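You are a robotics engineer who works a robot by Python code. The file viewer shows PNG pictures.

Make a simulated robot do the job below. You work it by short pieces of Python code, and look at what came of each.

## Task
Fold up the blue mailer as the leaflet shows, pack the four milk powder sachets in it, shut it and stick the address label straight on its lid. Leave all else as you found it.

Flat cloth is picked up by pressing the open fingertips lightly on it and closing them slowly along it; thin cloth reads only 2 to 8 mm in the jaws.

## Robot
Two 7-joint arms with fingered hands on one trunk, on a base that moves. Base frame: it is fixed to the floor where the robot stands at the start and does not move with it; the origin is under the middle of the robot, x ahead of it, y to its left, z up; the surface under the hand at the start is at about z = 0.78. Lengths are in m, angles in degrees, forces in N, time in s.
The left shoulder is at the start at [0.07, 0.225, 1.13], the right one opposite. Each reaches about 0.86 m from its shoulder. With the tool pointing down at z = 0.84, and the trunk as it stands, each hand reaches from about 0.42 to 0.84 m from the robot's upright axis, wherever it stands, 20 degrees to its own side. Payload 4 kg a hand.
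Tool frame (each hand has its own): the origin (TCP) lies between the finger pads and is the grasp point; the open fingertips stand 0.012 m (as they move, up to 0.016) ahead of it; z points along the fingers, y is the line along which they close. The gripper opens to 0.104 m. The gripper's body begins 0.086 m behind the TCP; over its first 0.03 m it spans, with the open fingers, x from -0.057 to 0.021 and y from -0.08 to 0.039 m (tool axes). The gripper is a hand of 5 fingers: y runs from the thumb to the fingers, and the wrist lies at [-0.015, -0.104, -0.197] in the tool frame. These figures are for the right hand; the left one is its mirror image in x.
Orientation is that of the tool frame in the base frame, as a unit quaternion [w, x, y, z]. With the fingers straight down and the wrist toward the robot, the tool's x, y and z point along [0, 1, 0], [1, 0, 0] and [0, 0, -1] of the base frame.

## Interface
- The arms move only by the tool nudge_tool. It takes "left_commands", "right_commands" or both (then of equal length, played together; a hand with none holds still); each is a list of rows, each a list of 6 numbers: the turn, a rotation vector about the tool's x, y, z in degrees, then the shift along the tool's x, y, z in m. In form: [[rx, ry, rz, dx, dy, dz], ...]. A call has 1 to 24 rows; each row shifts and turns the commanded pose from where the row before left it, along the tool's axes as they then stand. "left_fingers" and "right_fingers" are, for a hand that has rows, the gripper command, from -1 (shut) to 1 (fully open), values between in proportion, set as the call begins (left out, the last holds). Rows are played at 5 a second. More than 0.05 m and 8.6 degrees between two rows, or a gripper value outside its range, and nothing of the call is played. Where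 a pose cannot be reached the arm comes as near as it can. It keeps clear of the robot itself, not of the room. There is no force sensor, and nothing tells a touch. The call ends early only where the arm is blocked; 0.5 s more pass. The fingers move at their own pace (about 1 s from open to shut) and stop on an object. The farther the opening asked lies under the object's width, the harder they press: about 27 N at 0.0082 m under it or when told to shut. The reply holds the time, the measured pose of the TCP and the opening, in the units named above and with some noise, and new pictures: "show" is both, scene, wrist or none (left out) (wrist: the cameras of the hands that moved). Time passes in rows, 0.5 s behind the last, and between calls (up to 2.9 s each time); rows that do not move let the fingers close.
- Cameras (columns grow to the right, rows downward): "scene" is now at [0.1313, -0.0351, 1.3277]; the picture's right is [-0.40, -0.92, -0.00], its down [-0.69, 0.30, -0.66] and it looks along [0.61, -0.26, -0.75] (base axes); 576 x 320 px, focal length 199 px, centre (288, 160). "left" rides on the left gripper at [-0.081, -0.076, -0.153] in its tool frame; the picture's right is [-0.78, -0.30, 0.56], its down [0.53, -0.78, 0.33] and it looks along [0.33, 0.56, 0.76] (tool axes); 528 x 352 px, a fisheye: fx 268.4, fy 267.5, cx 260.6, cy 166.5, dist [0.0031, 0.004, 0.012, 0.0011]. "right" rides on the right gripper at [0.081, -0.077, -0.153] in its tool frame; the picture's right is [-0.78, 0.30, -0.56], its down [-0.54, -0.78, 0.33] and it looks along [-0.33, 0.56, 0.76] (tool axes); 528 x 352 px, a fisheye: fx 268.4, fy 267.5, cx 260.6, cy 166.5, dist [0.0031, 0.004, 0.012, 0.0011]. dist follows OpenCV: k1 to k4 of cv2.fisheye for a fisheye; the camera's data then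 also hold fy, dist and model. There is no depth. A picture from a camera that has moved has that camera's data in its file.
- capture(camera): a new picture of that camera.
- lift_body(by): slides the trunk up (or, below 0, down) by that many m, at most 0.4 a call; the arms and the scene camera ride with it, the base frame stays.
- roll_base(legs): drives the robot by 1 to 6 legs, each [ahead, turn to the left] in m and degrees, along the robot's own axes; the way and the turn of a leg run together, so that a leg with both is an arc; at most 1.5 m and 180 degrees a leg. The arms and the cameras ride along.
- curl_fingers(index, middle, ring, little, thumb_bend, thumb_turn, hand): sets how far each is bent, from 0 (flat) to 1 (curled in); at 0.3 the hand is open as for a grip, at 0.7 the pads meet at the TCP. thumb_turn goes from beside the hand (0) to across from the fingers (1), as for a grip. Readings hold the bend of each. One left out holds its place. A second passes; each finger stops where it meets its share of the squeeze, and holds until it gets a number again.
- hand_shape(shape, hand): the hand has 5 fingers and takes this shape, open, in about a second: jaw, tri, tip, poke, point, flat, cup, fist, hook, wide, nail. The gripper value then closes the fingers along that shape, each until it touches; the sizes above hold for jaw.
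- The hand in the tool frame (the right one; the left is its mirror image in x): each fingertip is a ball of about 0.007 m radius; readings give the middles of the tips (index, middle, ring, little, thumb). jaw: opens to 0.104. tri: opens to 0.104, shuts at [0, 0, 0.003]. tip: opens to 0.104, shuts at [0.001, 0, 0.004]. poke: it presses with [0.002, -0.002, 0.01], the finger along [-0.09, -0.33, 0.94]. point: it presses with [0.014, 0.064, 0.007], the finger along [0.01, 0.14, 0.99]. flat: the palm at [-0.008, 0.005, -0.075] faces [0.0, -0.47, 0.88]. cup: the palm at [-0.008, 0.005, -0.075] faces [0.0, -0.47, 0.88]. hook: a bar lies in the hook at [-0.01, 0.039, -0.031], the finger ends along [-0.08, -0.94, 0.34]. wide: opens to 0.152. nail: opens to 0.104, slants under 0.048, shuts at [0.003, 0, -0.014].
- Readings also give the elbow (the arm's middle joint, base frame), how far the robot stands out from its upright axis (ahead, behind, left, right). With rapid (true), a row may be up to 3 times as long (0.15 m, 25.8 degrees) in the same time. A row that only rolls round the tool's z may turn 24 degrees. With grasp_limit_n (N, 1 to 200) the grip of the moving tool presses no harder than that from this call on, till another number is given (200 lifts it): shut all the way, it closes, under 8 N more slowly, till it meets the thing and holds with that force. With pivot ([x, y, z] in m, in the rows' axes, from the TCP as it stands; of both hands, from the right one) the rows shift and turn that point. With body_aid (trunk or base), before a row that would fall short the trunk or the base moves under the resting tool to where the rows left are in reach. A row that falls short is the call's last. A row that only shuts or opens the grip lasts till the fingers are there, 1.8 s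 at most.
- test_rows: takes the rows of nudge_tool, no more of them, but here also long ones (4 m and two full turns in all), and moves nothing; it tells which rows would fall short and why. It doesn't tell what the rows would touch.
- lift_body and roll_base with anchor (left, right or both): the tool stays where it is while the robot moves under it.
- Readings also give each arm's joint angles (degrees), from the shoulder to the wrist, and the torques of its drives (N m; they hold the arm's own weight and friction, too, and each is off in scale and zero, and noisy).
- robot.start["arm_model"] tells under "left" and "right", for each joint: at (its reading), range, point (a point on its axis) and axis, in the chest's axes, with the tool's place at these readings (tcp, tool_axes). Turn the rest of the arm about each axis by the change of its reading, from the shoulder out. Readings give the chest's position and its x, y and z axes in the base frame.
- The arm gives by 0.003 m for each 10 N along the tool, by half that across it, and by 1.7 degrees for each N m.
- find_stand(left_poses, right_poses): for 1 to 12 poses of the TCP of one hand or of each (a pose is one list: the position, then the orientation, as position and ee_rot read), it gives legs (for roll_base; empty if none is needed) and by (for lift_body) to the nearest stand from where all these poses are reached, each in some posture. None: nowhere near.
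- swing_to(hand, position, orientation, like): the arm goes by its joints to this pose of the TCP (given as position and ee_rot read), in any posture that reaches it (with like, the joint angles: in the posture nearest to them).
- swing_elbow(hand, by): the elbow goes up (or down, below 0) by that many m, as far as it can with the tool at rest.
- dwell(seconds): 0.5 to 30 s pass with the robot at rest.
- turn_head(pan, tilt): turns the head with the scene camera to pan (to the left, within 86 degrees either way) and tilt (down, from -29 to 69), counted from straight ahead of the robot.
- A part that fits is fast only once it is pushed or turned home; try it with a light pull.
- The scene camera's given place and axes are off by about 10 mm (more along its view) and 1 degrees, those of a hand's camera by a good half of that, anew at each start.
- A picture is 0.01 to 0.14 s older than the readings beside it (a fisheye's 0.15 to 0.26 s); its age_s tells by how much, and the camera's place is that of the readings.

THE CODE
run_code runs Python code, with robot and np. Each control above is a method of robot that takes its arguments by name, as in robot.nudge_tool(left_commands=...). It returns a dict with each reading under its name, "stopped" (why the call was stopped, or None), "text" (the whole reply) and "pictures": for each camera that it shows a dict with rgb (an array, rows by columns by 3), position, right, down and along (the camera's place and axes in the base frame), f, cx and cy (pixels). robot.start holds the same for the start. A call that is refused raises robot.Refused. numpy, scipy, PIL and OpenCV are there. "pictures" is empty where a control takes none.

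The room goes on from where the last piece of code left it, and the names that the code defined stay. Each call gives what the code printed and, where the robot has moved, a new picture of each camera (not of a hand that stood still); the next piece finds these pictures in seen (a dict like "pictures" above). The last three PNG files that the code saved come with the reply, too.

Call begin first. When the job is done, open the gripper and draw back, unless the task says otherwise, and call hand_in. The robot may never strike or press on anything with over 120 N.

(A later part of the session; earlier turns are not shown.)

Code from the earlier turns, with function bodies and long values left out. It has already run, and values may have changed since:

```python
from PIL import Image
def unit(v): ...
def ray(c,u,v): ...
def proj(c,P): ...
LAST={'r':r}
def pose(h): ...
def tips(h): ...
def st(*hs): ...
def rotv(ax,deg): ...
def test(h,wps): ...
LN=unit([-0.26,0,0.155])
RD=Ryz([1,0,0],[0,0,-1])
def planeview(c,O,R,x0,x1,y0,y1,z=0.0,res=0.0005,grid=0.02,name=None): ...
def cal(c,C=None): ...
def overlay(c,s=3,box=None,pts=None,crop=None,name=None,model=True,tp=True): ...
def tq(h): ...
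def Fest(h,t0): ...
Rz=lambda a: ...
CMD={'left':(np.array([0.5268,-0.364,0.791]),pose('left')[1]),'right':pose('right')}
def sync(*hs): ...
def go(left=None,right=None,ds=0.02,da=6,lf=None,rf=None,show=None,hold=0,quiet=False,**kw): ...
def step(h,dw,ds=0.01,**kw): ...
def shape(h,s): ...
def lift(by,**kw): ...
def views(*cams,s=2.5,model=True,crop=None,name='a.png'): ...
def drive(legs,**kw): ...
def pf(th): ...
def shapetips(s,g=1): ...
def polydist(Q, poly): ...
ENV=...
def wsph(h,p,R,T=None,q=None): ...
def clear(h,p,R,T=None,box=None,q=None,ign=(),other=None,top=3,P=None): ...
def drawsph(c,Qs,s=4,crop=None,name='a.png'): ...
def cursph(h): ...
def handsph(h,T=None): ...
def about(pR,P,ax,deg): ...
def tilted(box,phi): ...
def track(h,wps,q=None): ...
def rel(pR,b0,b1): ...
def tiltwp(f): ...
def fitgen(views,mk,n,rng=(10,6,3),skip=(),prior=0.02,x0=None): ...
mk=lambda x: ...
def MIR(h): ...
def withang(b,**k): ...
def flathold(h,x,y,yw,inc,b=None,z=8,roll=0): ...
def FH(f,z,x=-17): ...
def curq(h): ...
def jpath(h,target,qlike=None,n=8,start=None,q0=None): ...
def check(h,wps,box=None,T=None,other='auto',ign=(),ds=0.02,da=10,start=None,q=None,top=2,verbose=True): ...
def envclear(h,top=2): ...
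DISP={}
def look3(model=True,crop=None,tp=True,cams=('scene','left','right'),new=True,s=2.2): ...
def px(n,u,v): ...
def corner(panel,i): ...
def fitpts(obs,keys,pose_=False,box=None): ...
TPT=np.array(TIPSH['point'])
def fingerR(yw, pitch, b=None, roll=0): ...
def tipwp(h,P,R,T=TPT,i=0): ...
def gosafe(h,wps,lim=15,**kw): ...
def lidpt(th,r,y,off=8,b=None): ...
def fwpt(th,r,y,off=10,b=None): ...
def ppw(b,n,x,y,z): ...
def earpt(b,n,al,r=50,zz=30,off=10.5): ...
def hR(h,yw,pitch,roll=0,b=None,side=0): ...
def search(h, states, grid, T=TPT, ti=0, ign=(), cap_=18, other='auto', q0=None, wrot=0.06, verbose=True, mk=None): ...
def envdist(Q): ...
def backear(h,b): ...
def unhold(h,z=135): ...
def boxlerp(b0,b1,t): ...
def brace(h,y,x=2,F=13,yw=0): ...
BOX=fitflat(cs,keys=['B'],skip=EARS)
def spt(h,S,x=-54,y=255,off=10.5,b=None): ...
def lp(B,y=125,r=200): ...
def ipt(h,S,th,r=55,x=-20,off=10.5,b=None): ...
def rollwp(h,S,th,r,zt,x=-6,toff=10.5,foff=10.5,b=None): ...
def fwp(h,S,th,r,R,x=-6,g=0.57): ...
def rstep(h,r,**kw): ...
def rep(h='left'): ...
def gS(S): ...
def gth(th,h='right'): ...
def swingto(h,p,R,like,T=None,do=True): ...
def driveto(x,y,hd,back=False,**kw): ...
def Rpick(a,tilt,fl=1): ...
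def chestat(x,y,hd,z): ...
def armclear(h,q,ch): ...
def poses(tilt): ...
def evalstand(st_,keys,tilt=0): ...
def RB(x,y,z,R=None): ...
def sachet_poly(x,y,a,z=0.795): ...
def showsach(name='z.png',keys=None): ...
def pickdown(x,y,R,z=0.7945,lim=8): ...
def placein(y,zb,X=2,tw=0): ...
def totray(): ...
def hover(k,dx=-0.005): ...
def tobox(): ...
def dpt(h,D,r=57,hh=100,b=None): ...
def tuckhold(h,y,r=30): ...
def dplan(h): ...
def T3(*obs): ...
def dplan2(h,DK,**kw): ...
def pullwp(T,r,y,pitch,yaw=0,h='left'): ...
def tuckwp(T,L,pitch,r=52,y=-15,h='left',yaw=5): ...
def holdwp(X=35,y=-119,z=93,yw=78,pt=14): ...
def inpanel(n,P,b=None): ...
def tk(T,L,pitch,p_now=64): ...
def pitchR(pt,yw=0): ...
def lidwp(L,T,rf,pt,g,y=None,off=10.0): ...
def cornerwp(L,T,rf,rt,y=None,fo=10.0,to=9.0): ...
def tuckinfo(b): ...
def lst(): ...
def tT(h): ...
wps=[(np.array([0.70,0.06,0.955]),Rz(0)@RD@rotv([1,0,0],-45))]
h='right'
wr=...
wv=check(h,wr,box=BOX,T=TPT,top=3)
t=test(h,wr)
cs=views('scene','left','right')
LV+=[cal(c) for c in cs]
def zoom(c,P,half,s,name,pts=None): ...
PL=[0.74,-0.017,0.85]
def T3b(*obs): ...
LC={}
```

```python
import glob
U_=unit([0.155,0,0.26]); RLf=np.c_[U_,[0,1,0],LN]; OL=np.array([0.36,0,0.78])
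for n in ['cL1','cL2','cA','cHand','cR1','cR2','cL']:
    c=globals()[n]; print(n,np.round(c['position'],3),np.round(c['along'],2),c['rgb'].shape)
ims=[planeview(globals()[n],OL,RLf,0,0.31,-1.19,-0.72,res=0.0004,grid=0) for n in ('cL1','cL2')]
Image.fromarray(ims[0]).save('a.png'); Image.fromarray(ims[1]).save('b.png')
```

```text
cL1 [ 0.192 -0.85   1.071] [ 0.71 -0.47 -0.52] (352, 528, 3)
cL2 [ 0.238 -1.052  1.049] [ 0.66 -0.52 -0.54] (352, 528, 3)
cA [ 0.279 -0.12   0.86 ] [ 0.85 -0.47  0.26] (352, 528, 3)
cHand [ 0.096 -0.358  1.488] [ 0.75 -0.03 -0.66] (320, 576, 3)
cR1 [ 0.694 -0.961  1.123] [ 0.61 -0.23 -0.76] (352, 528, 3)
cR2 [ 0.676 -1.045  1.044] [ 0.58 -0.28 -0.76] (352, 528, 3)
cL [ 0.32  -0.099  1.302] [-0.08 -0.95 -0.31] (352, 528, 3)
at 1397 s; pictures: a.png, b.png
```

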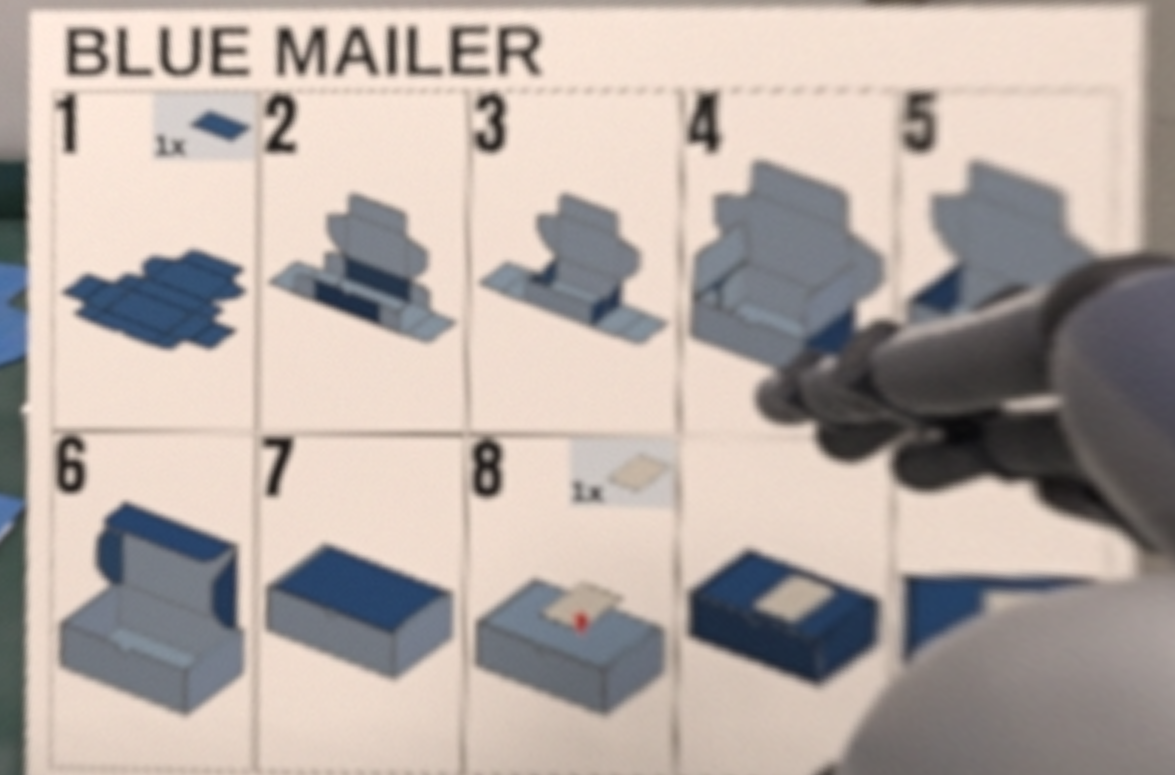

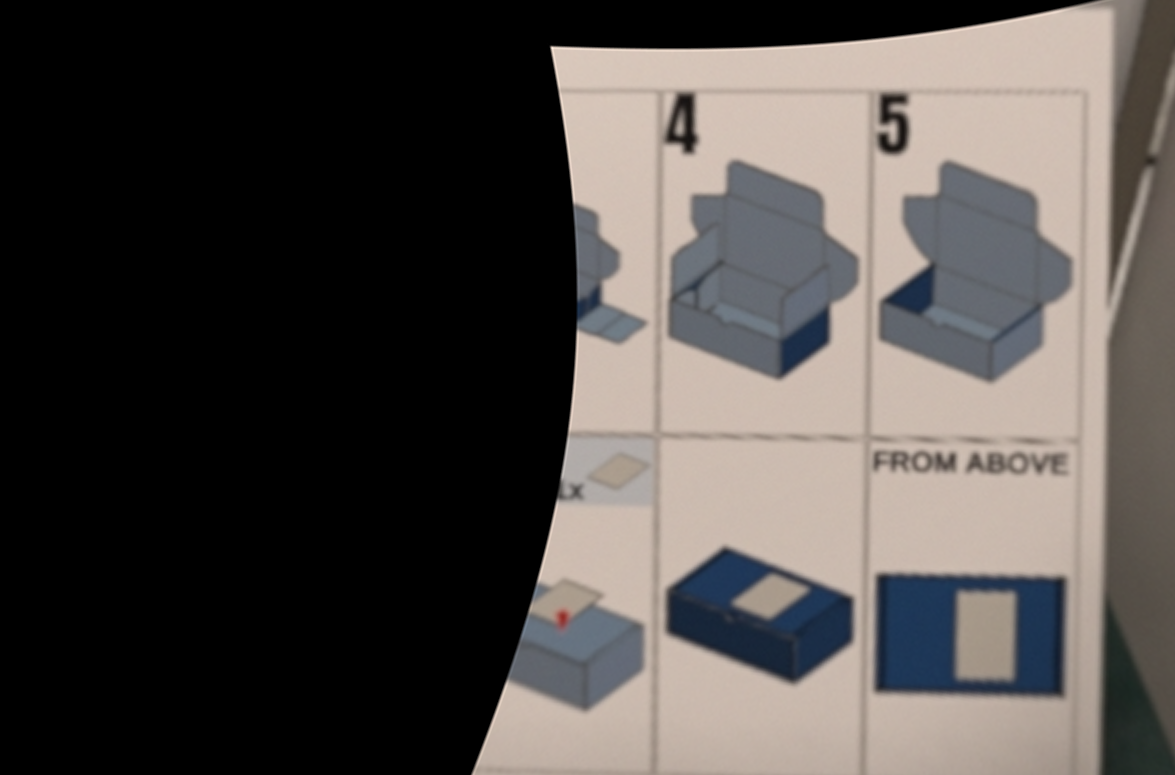

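```python
LO=(LC['FL']+LC['FR'])/2; LYAW=-3.7; RLb=Rz(LYAW); print(LO)
ENV['disp']=([0.713,-0.087,0.78],[0.83,0.04,0.854]); 
def pickwp(d,pt,dz=0,dy=0):
    R=RLb@RD@rotv([1,0,0],-pt); return (LO+RLb@np.array([d,dy,dz])/1000-R[:,2]*0.003,R)
TT_=shapetips('tri',-0.3)
X,Y,H=LAST['r']['robot x, y, heading']; print(X,Y,H,LAST['r']['chest position'],LAST['r']['trunk travel left (down, up)'])
for pt in (58,63,67,70):
    print(pt); wps=[(np.array([0.64,0.0,0.93]),RLb@RD@rotv([1,0,0],-50)),pickwp(-40,pt),pickwp(11,pt)]
    check('left',wps,box=BOX,T=TT_,top=4); print(test('left',wps).split('\n')[0])
```

```text
[ 0.6841 -0.0183  0.8551]
0.0391 -0.3112 -1.0 [0.0389, -0.3092, 1.361] [-0.856, 0.084]
58
0 [(78.4, 'disp', 'thb_tip'), (114.8, 'other', 'idx_d'), (120.5, 'table', 'thb_tip'), (123.1, 'strip', 'thb_tip')] marg 35  [ -2.  12.   6.  83. -53.  12.  64.]
1 [(42.7, 'table', 'thb_d'), (50.7, 'disp', 'mid_tip'), (73.6, 'Sl', 'cam'), (76.5, 'Ml', 'cam')] marg 26  [  6.   3.  18.  55. -34.  39.  30.]
2 [(14.6, 'disp', 'mid_tip'), (42.7, 'table', 'thb_d'), (63.4, 'Sl', 'cam'), (65.9, 'EBl', 'cam')] marg 27  [ 17.   6.  12.  41. -25.  40.  23.]
every row is in reach
63
0 [(78.4, 'disp', 'thb_tip'), (114.8, 'other', 'idx_d'), (120.5, 'table', 'thb_tip'), (123.1, 'strip', 'thb_tip')] marg 35  [ -2.  12.   6.  83. -53.  12.  64.]
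1 [(33.2, 'table', 'wrist'), (52.9, 'disp', 'mid_tip'), (73.6, 'Sl', 'cam'), (75.7, 'EFl', 'cam')] marg 25  [  9.   2.  20.  47. -31.  48.  25.]
2 [(16.1, 'disp', 'mid_tip'), (33.2, 'table', 'wrist'), (63.4, 'Sl', 'cam'), (65.4, 'EBl', 'cam')] marg 27  [ 21.   6.  14.  29. -23.  52.  18.]
every row is in reach
67
0 [(78.4, 'disp', 'thb_tip'), (114.8, 'other', 'idx_d'), (120.5, 'table', 'thb_tip'), (123.1, 'strip', 'thb_tip')] marg 35  [ -2.  12.   6.  83. -53.  12.  64.]
1 [(17.5, 'table', 'wrist'), (54.6, 'disp', 'mid_tip'), (73.5, 'Sl', 'cam'), (75.5, 'EFl', 'cam')] marg 25  [ 12.   3.  21.  39. -29.  56.  22.]
2 [(17.2, 'disp', 'mid_tip'), (17.5, 'table', 'wrist'), (63.4, 'Sl', 'cam'), (65.4, 'EBl', 'cam')] marg 5  [ 31.   8.  17.   7. -24.  67.  13.]
every row is in reach
70
0 [(78.4, 'disp', 'thb_tip'), (114.8, 'other', 'idx_d'), (120.5, 'table', 'thb_tip'), (123.1, 'strip', 'thb_tip')] marg 35  [ -2.  12.   6.  83. -53.  12.  64.]
1 [(5.7, 'table', 'wrist'), (55.9, 'disp', 'mid_tip'), (73.4, 'Sl', 'cam'), (75.4, 'EFl', 'cam')] marg 24  [ 16.   4.  23.  32. -28.  63.  19.]
2 [(5.7, 'table', 'wrist'), (18.1, 'disp', 'mid_tip'), (63.2, 'Sl', 'cam'), (65.2, 'EBl', 'cam')] marg 1 ikerr 0.011 [ 33.   8.  20.   3. -25.  72.  12.]
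left hand would fall short: row 3 (row 3: joint 4 at its end (1 is at the shoulder); short by 0.023 m and 0.0 degrees; the last pose is in reach with the trunk moved by -0.1 m; with body_aid the robot looks for a place from which the rows are in reach)
at 1397 s; pictures: scene
```

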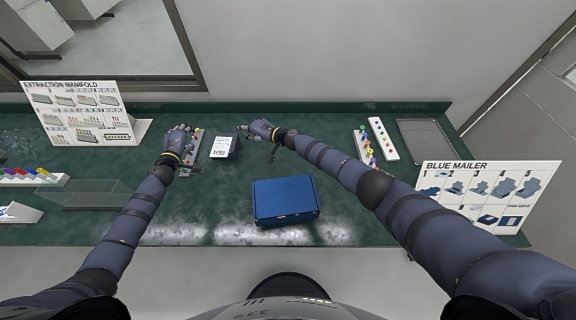

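```python
h='left'
go(left=[(np.array([0.64,0.02,0.95]),RLb@RD@rotv([1,0,0],-48))],ds=0.02,quiet=True)
lift(-0.11,anchor='both'); sync(); st()
print(envclear('left',3),envclear('right',3))
shape(h,'tri'); go(left=[(None,None)],lf=-0.3,quiet=True); print(tT(h))
wps=[(np.array([0.63,-0.01,0.90]),RLb@RD@rotv([1,0,0],-56)),pickwp(-35,63,dz=4)]
wv=check('left',wps+[pickwp(11,63)],box=BOX,T=tT(h)/1000*MIR(h),top=3); print(test(h,wps+[pickwp(11,63)]).split('\n')[0])
```

```text
chest [0.039, -0.3083, 1.2538] [array([-0.0002, -0.0009,  0.0011]), array([-0.0009,  0.0003,  0.0001])]
left p [0.6398 0.0191 0.9511] y [ 0.67 -0.05  0.74] z [ 0.74 -0.05 -0.67] w 0.0459 q [1.0, 50.1, -19.0, 105.3, -36.8, -20.9, 85.2] elb [0.1389, 0.1647, 1.0342]
right p [ 0.6991 -0.1697  0.9501] y [0.47 0.67 0.57] z [ 0.33  0.47 -0.82] w 0.0959 q [73.9, 9.4, -101.4, 63.5, -54.8, -1.9, 136.7] elb [0.4204, -0.5709, 1.1575]
[(109, 'disp', 'thb_tip'), (138, 'strip', 'thb_tip'), (139, 'table', 'thb_tip')] [(129, 'disp', 'idx_tip'), (163, 'leaflet', 'arm'), (189, 'table', 'thb_p')]
[[ -9.5  23.7   3.3]
 [  8.8  24.9   4.2]
 [ 25.6  -7.2 -55.5]
 [ 37.5  -8.3 -61.4]
 [ -0.1 -26.6   3.4]]
0 [(84.0, 'disp', 'mid_tip'), (87.2, 'table', 'thb_d'), (93.8, 'Sl', 'cam')] marg 37  [ -6.  14.   5.  97. -63.   6.  78.]
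1 [(37.2, 'table', 'wrist'), (50.0, 'disp', 'mid_tip'), (72.6, 'Sl', 'cam')] marg 24  [  0.   1.  17.  80. -46.  27.  47.]
2 [(15.8, 'disp', 'mid_tip'), (33.2, 'table', 'wrist'), (63.4, 'Sl', 'cam')] marg 26  [  8.   5.  12.  70. -35.  26.  38.]
every row is in reach
at 1404 s; pictures: scene, left
```

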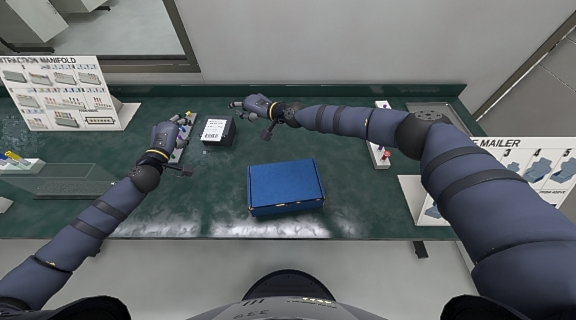

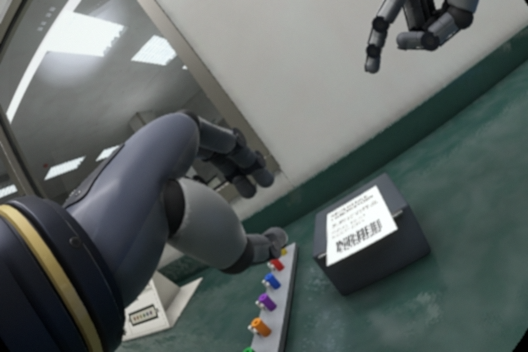

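```python
h='left'
gosafe(h,wps,ds=0.015,da=4); sync(h); go(left=[pickwp(-22,63,dz=1)],ds=0.008); st(h)
def Lc(P): return ((np.array(P)-LO)@RLb*1000).round(1)
print(Lc(tips(h)))
cs=views('scene','left','right')
pts=list(LC.values())
zoom(cs[0],PL,45,10,'a',pts); zoom(cs[1],LO,110,5,'b',pts); zoom(cs[2],LO,90,6,'c',pts)
```

```text
left [ 0.6291 -0.0114  0.8996] err [-0.9 -1.4 -0.4] marg 36 [(84, 'disp', 'mid_tip'), (87, 'table', 'thb_d'), (134, 'strip', 'thb_tip')]
left [ 0.6464 -0.0154  0.8584] err [-0.1  0.5 -2. ] marg 20 [(35, 'table', 'wrist'), (49, 'disp', 'mid_tip'), (108, 'strip', 'lit_tip')]
left at [ 0.6607 -0.0176  0.8576] err mm [ 1.2 -0.9  0.2] deg 0.3 w 0.0361 marg 22
left p [ 0.6607 -0.0176  0.8576] y [ 0.45 -0.03  0.89] z [ 0.89 -0.06 -0.45] w 0.0361 q [3.8, -1.5, 20.7, 77.7, -53.1, 30.1, 50.7] elb [0.1535, -0.088, 0.9253]
[[ -8.2  -9.6  22.8]
 [ -8.4   8.   22.8]
 [-76.1  25.   21.2]
 [-81.6  36.3  23.3]
 [-32.4  -1.  -22.7]]
at 1407 s; pictures: scene, left, a.png, b.png, c.png
```

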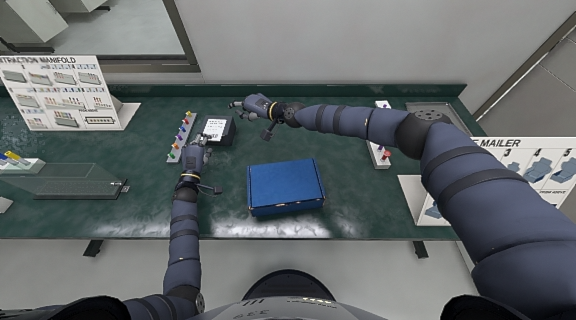

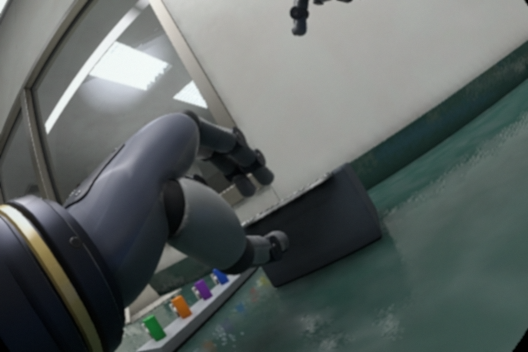

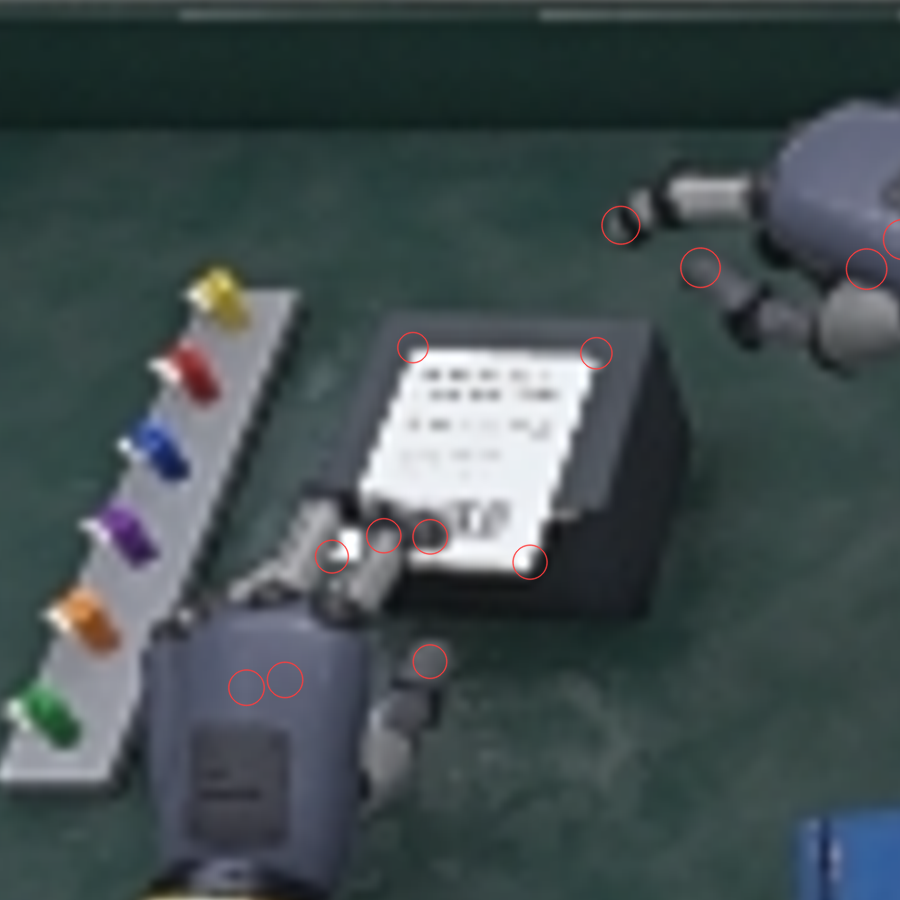

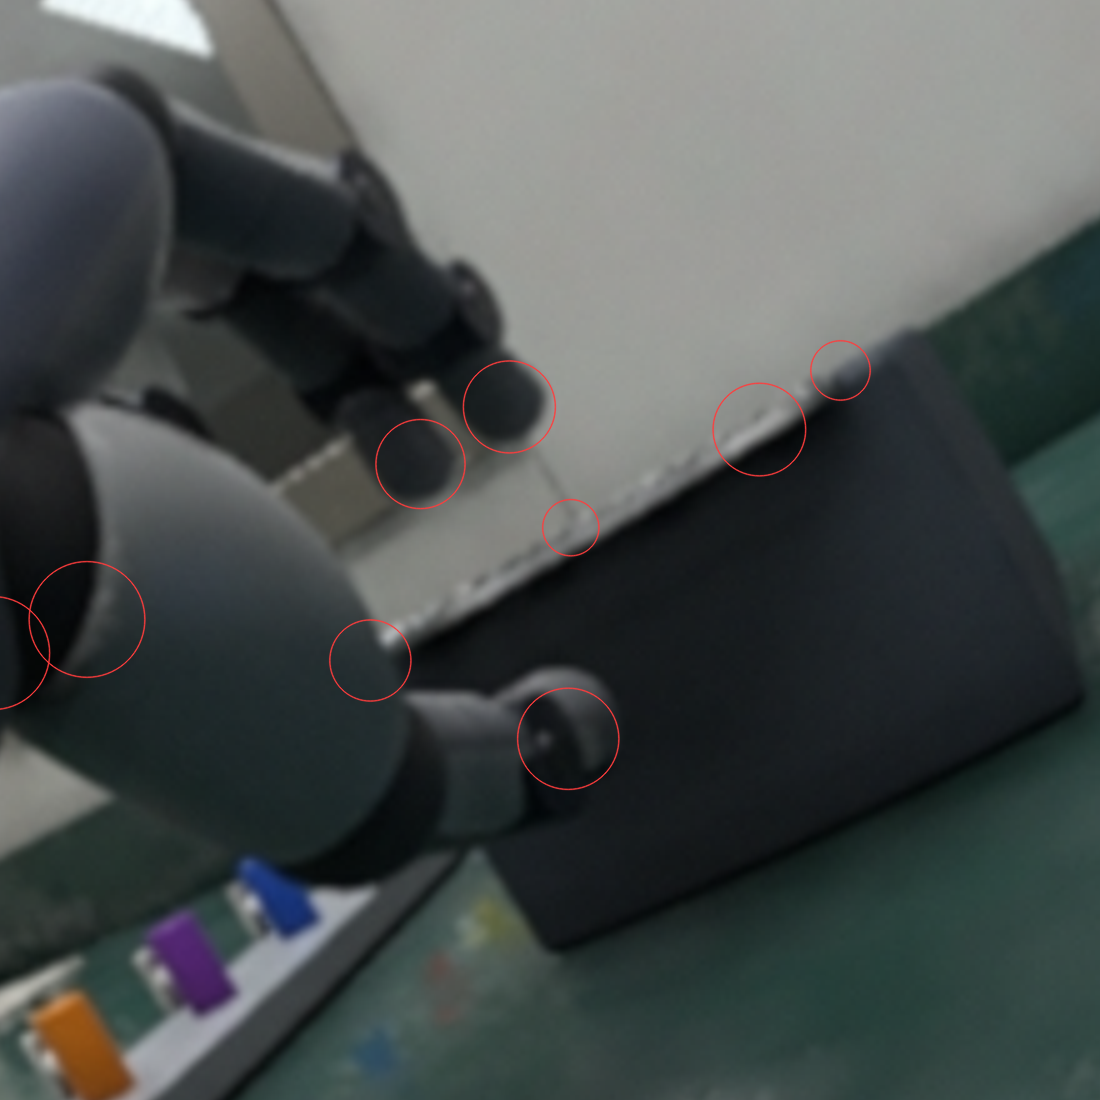

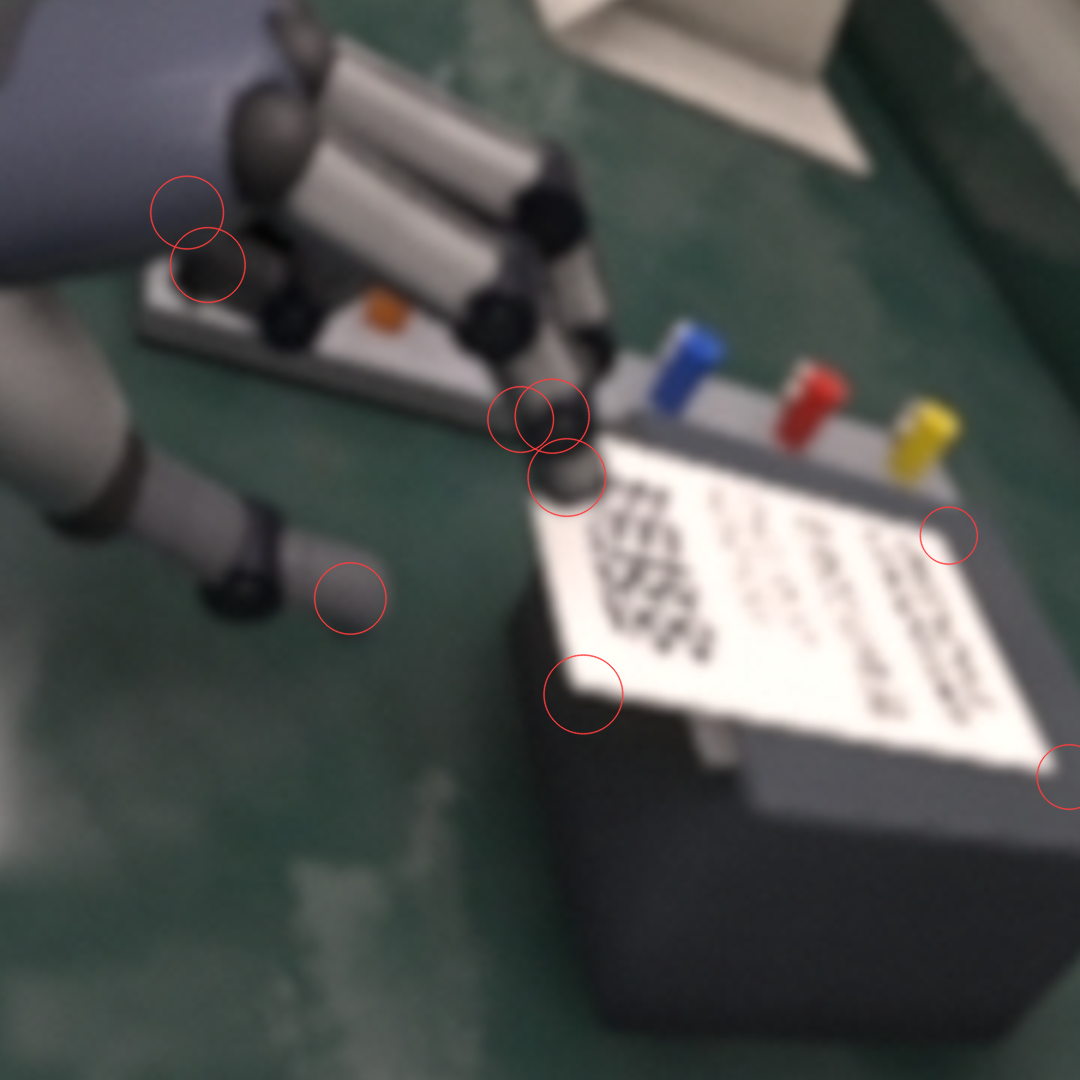

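```python
h='left'
go(left=[pickwp(13.5,63,dz=0.5,dy=0.5)],ds=0.007); print(Lc(tips(h))[[0,1,4]])
go(left=[(None,None)],lf=-0.65,grasp_limit_n=8,hold=1,quiet=True); print(Lc(tips(h))[[0,1,4]],LAST['r']['left_width'])
go(left=[(None,None)],lf=-1,grasp_limit_n=8,hold=3,quiet=True); print(Lc(tips(h))[[0,1,4]],LAST['r']['left_width'],LAST['r']['left_bend']); print(tT(h))
t0L=tq(h)
cs=views('scene','left','right')
zoom(cs[0],PL,45,10,'a'); zoom(cs[1],LO,110,5,'b'); zoom(cs[2],LO,90,6,'c')
```

```text
left at [ 0.6953 -0.0174  0.8568] err mm [ 0.4  1.1 -0.1] deg 0.3 w 0.0361 marg 22
[[ 26.3  -7.1  22. ]
 [ 26.2  10.5  22. ]
 [  2.1   1.5 -23.5]]
[[ 21.8  -7.4  14.7]
 [ 21.5   9.8  14.6]
 [  6.2   1.8 -13.4]] 0.0201
[[16.8 -6.7  7.8]
 [17.5  8.9  7.7]
 [10.  -0.3 -4.1]] 0.001 [0.71, 0.7, 1.0, 1.0, 0.69, 1.0]
[[ -7.9   5.7   3.5]
 [  7.7   6.    4.1]
 [ 25.5  -7.1 -61.7]
 [ 36.4  -6.9 -68. ]
 [ -1.4  -8.    2.7]]
at 1412 s; pictures: scene, left, a.png, b.png, c.png
```

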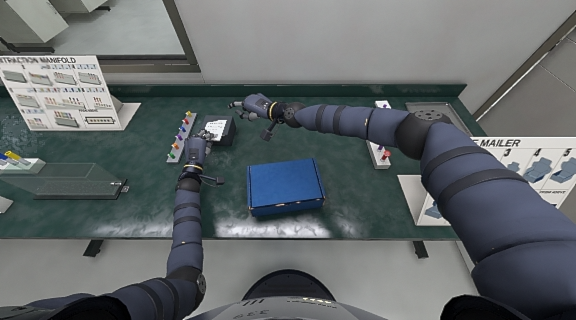

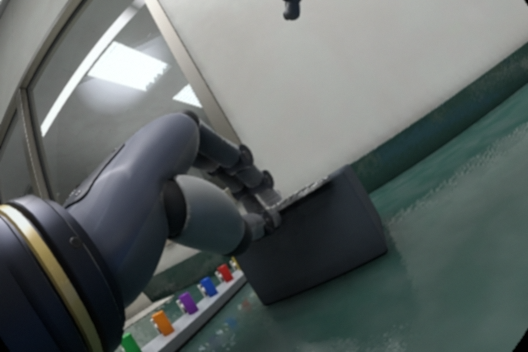

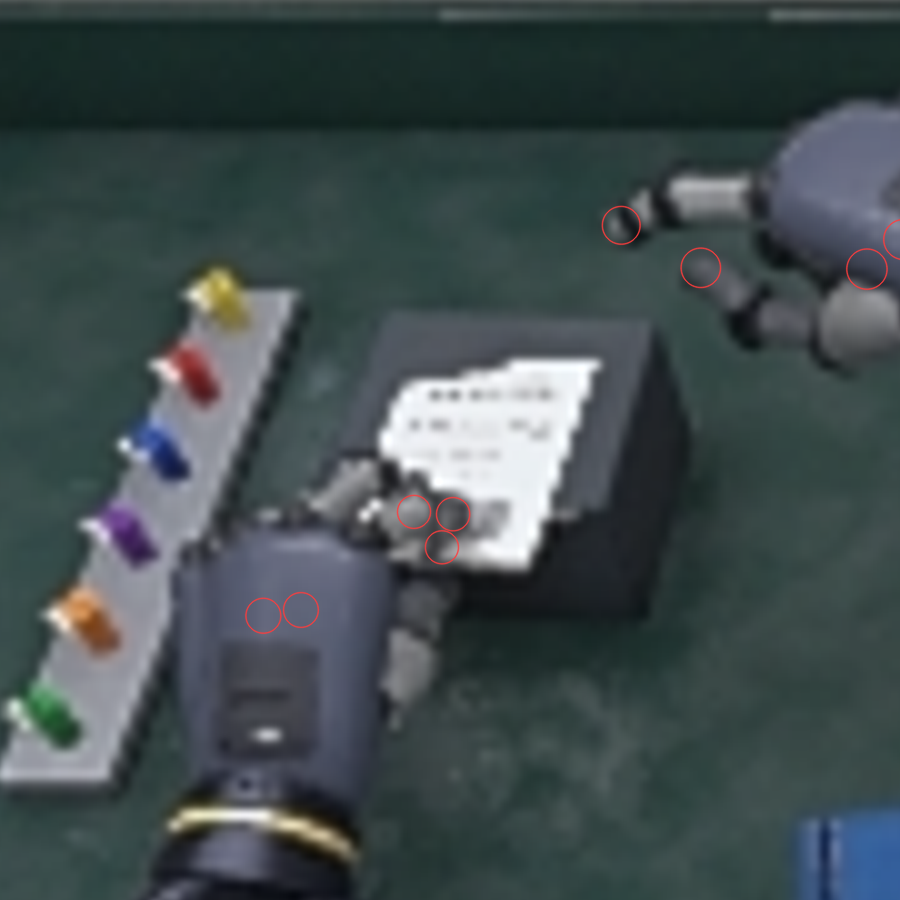

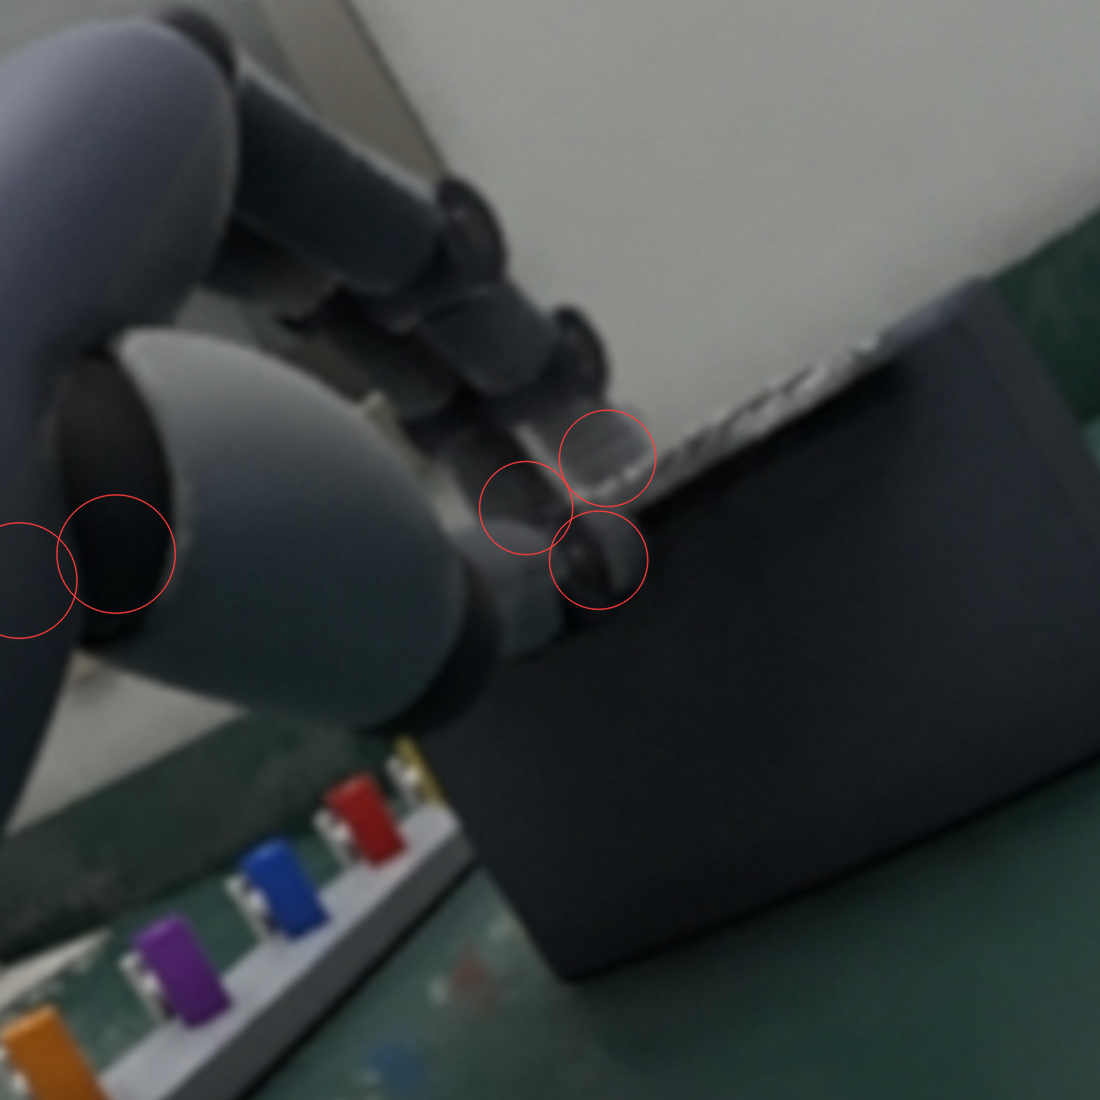

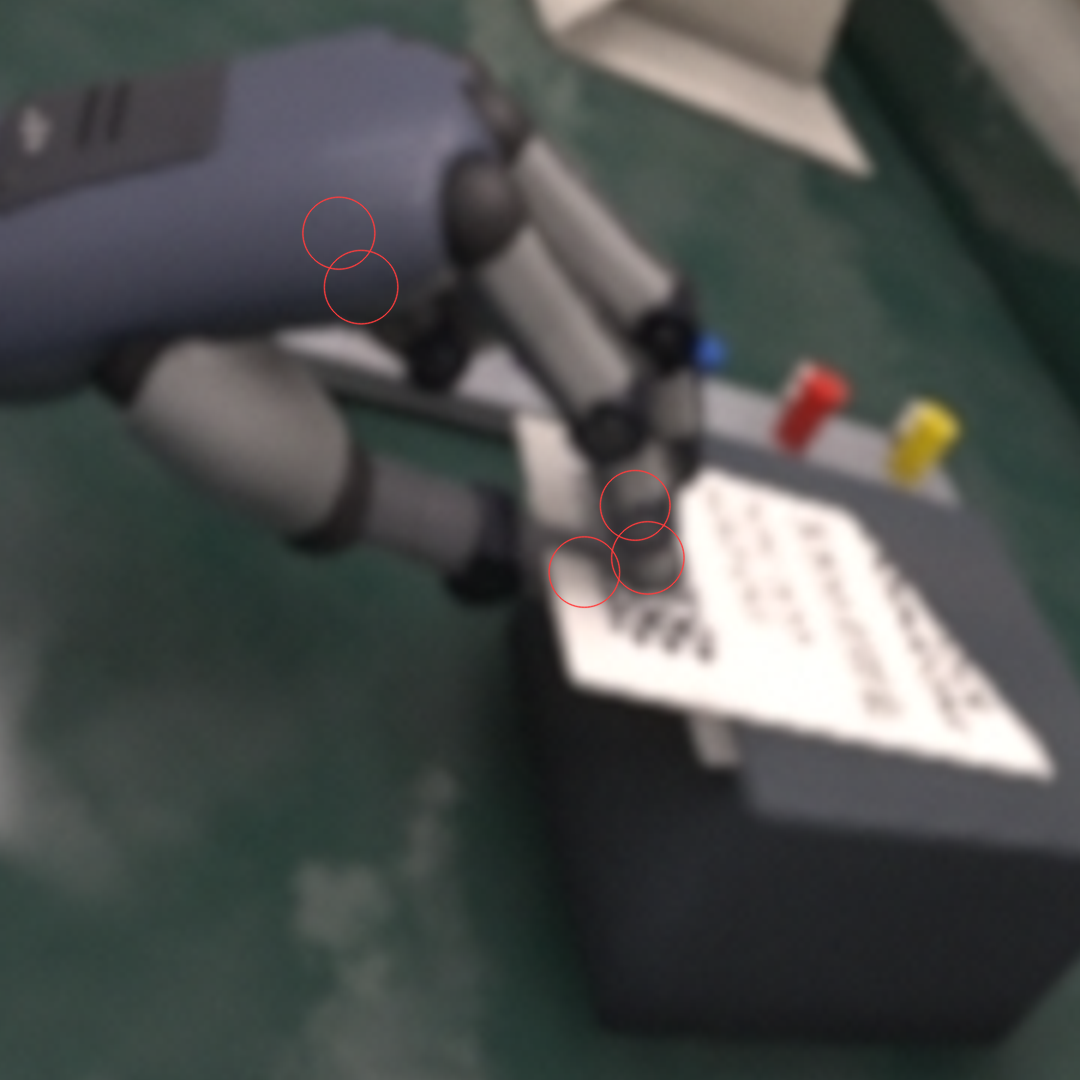

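```python
h='left'
for i in range(3):
    step(h,RLb@np.array([-0.003,0,0.004]),quiet=True); print(Lc(pose(h)[0]),((pose(h)[0]-CMD[h][0])*1000).round(1),Fest(h,t0L).round(1),LAST['r']['left_width'],LAST['r']['left_bend'])
cs=views('scene','left','right')
zoom(cs[0],PL,45,10,'a'); zoom(cs[1],LO,110,5,'b'); zoom(cs[2],LO,90,6,'c')
```

```text
[6.8 0.3 7. ] [-1.1 -0.2  1.2] [-1.4 -0.6 -1.1] 0.0004 [0.71, 0.7, 1.0, 1.0, 0.69, 1.0]
[ 4.   0.4 10.5] [-0.9 -0.1  0.7] [ 1.7 -2.  -2.1] 0.0003 [0.71, 0.7, 1.0, 1.0, 0.69, 1.0]
[ 1.4  0.1 14.5] [-0.5 -0.4  0.7] [ 1.2 -1.  -1.5] 0.0001 [0.71, 0.71, 1.0, 1.0, 0.69, 1.0]
at 1414 s; pictures: scene, left, a.png, b.png, c.png
```

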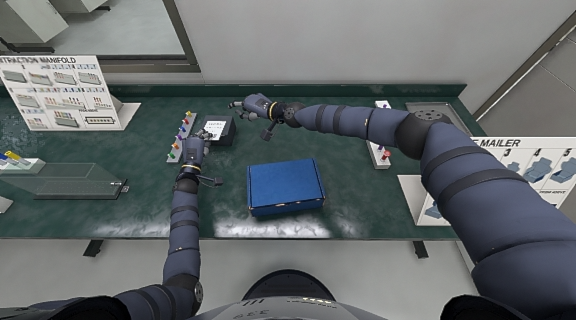

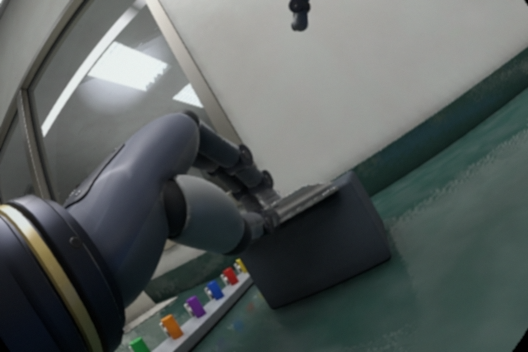

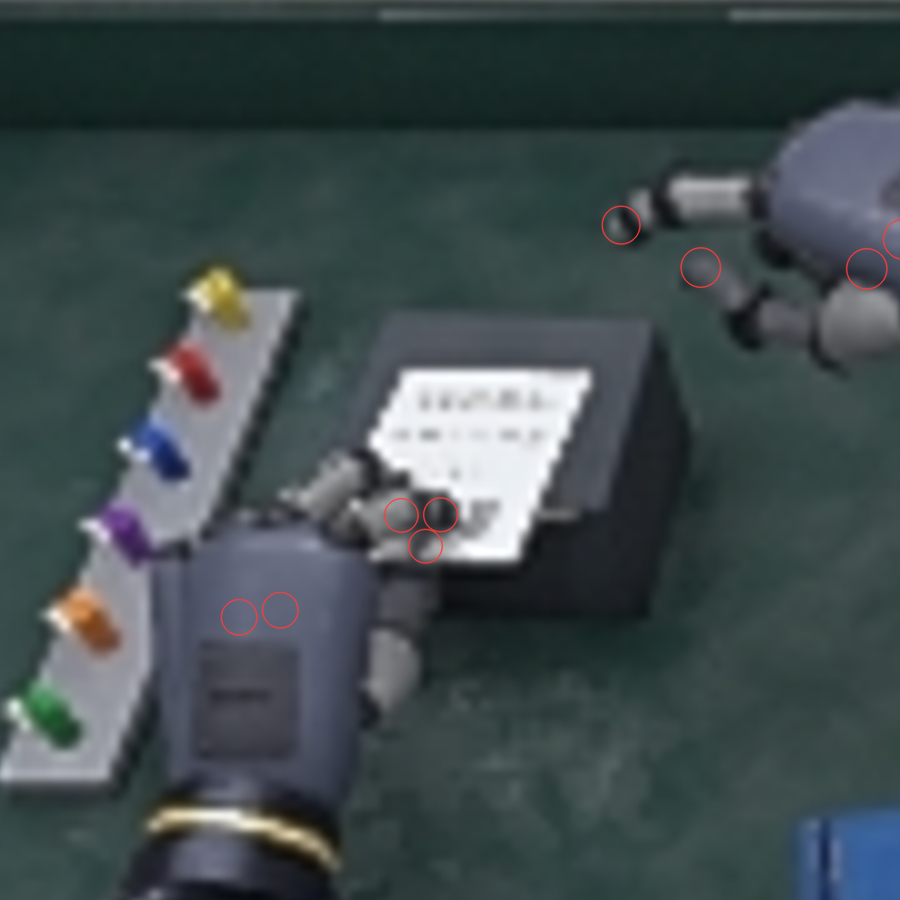

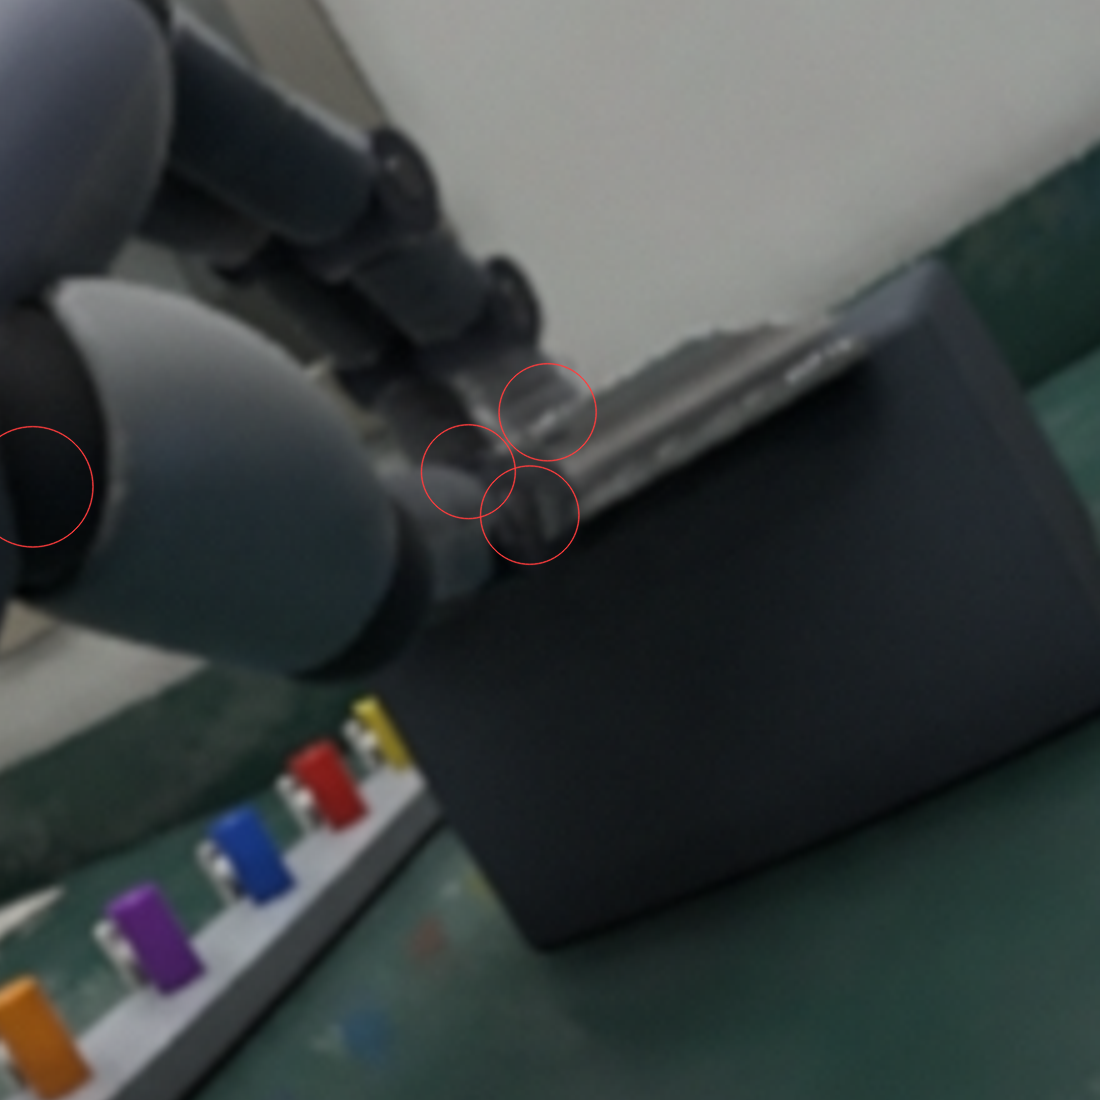

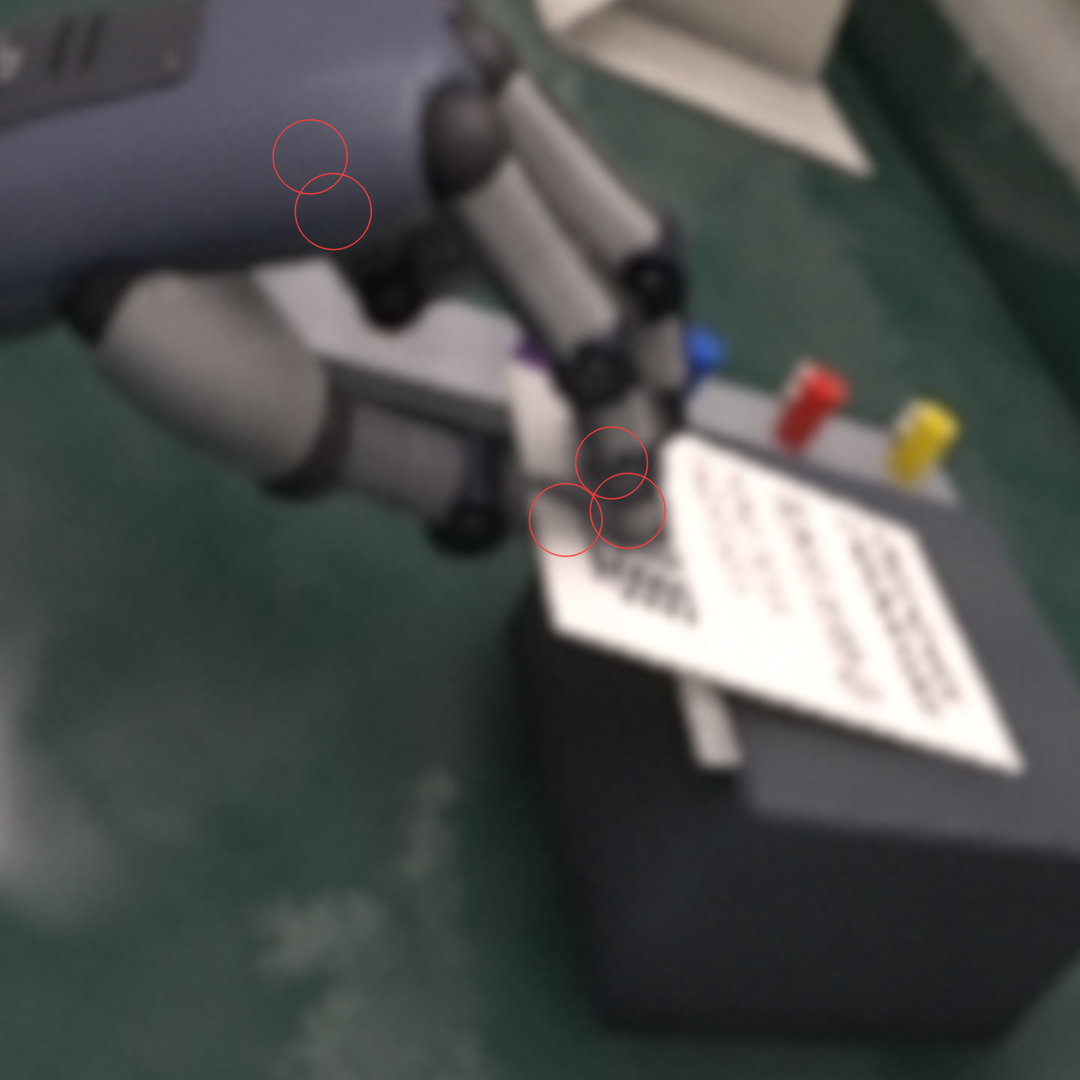

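```python
h='left'
go(left=[pickwp(-5,66,dz=40,dy=0.5),pickwp(-25,70,dz=75,dy=0.5)],ds=0.006,da=2); print(LAST['r']['left_width'],LAST['r']['left_bend']); print(envclear(h,3))
cs=views('scene','left','right')
Pz=pose(h)[0]+[0.04,0,-0.01]
zoom(cs[0],Pz,45,10,'a'); zoom(cs[1],Pz,130,4,'b'); zoom(cs[2],Pz,110,5,'c')
```

```text
left at [ 0.6556 -0.0156  0.9308] err mm [-0.8  0.4 -0.3] deg 0.2 w 0.0001 marg 22
0.0001 [0.71, 0.71, 1.0, 1.0, 0.71, 1.0]
[(80, 'table', 'arm'), (83, 'disp', 'thb_tip'), (151, 'strip', 'palm')]
at 1417 s; pictures: scene, left, a.png, b.png, c.png
```

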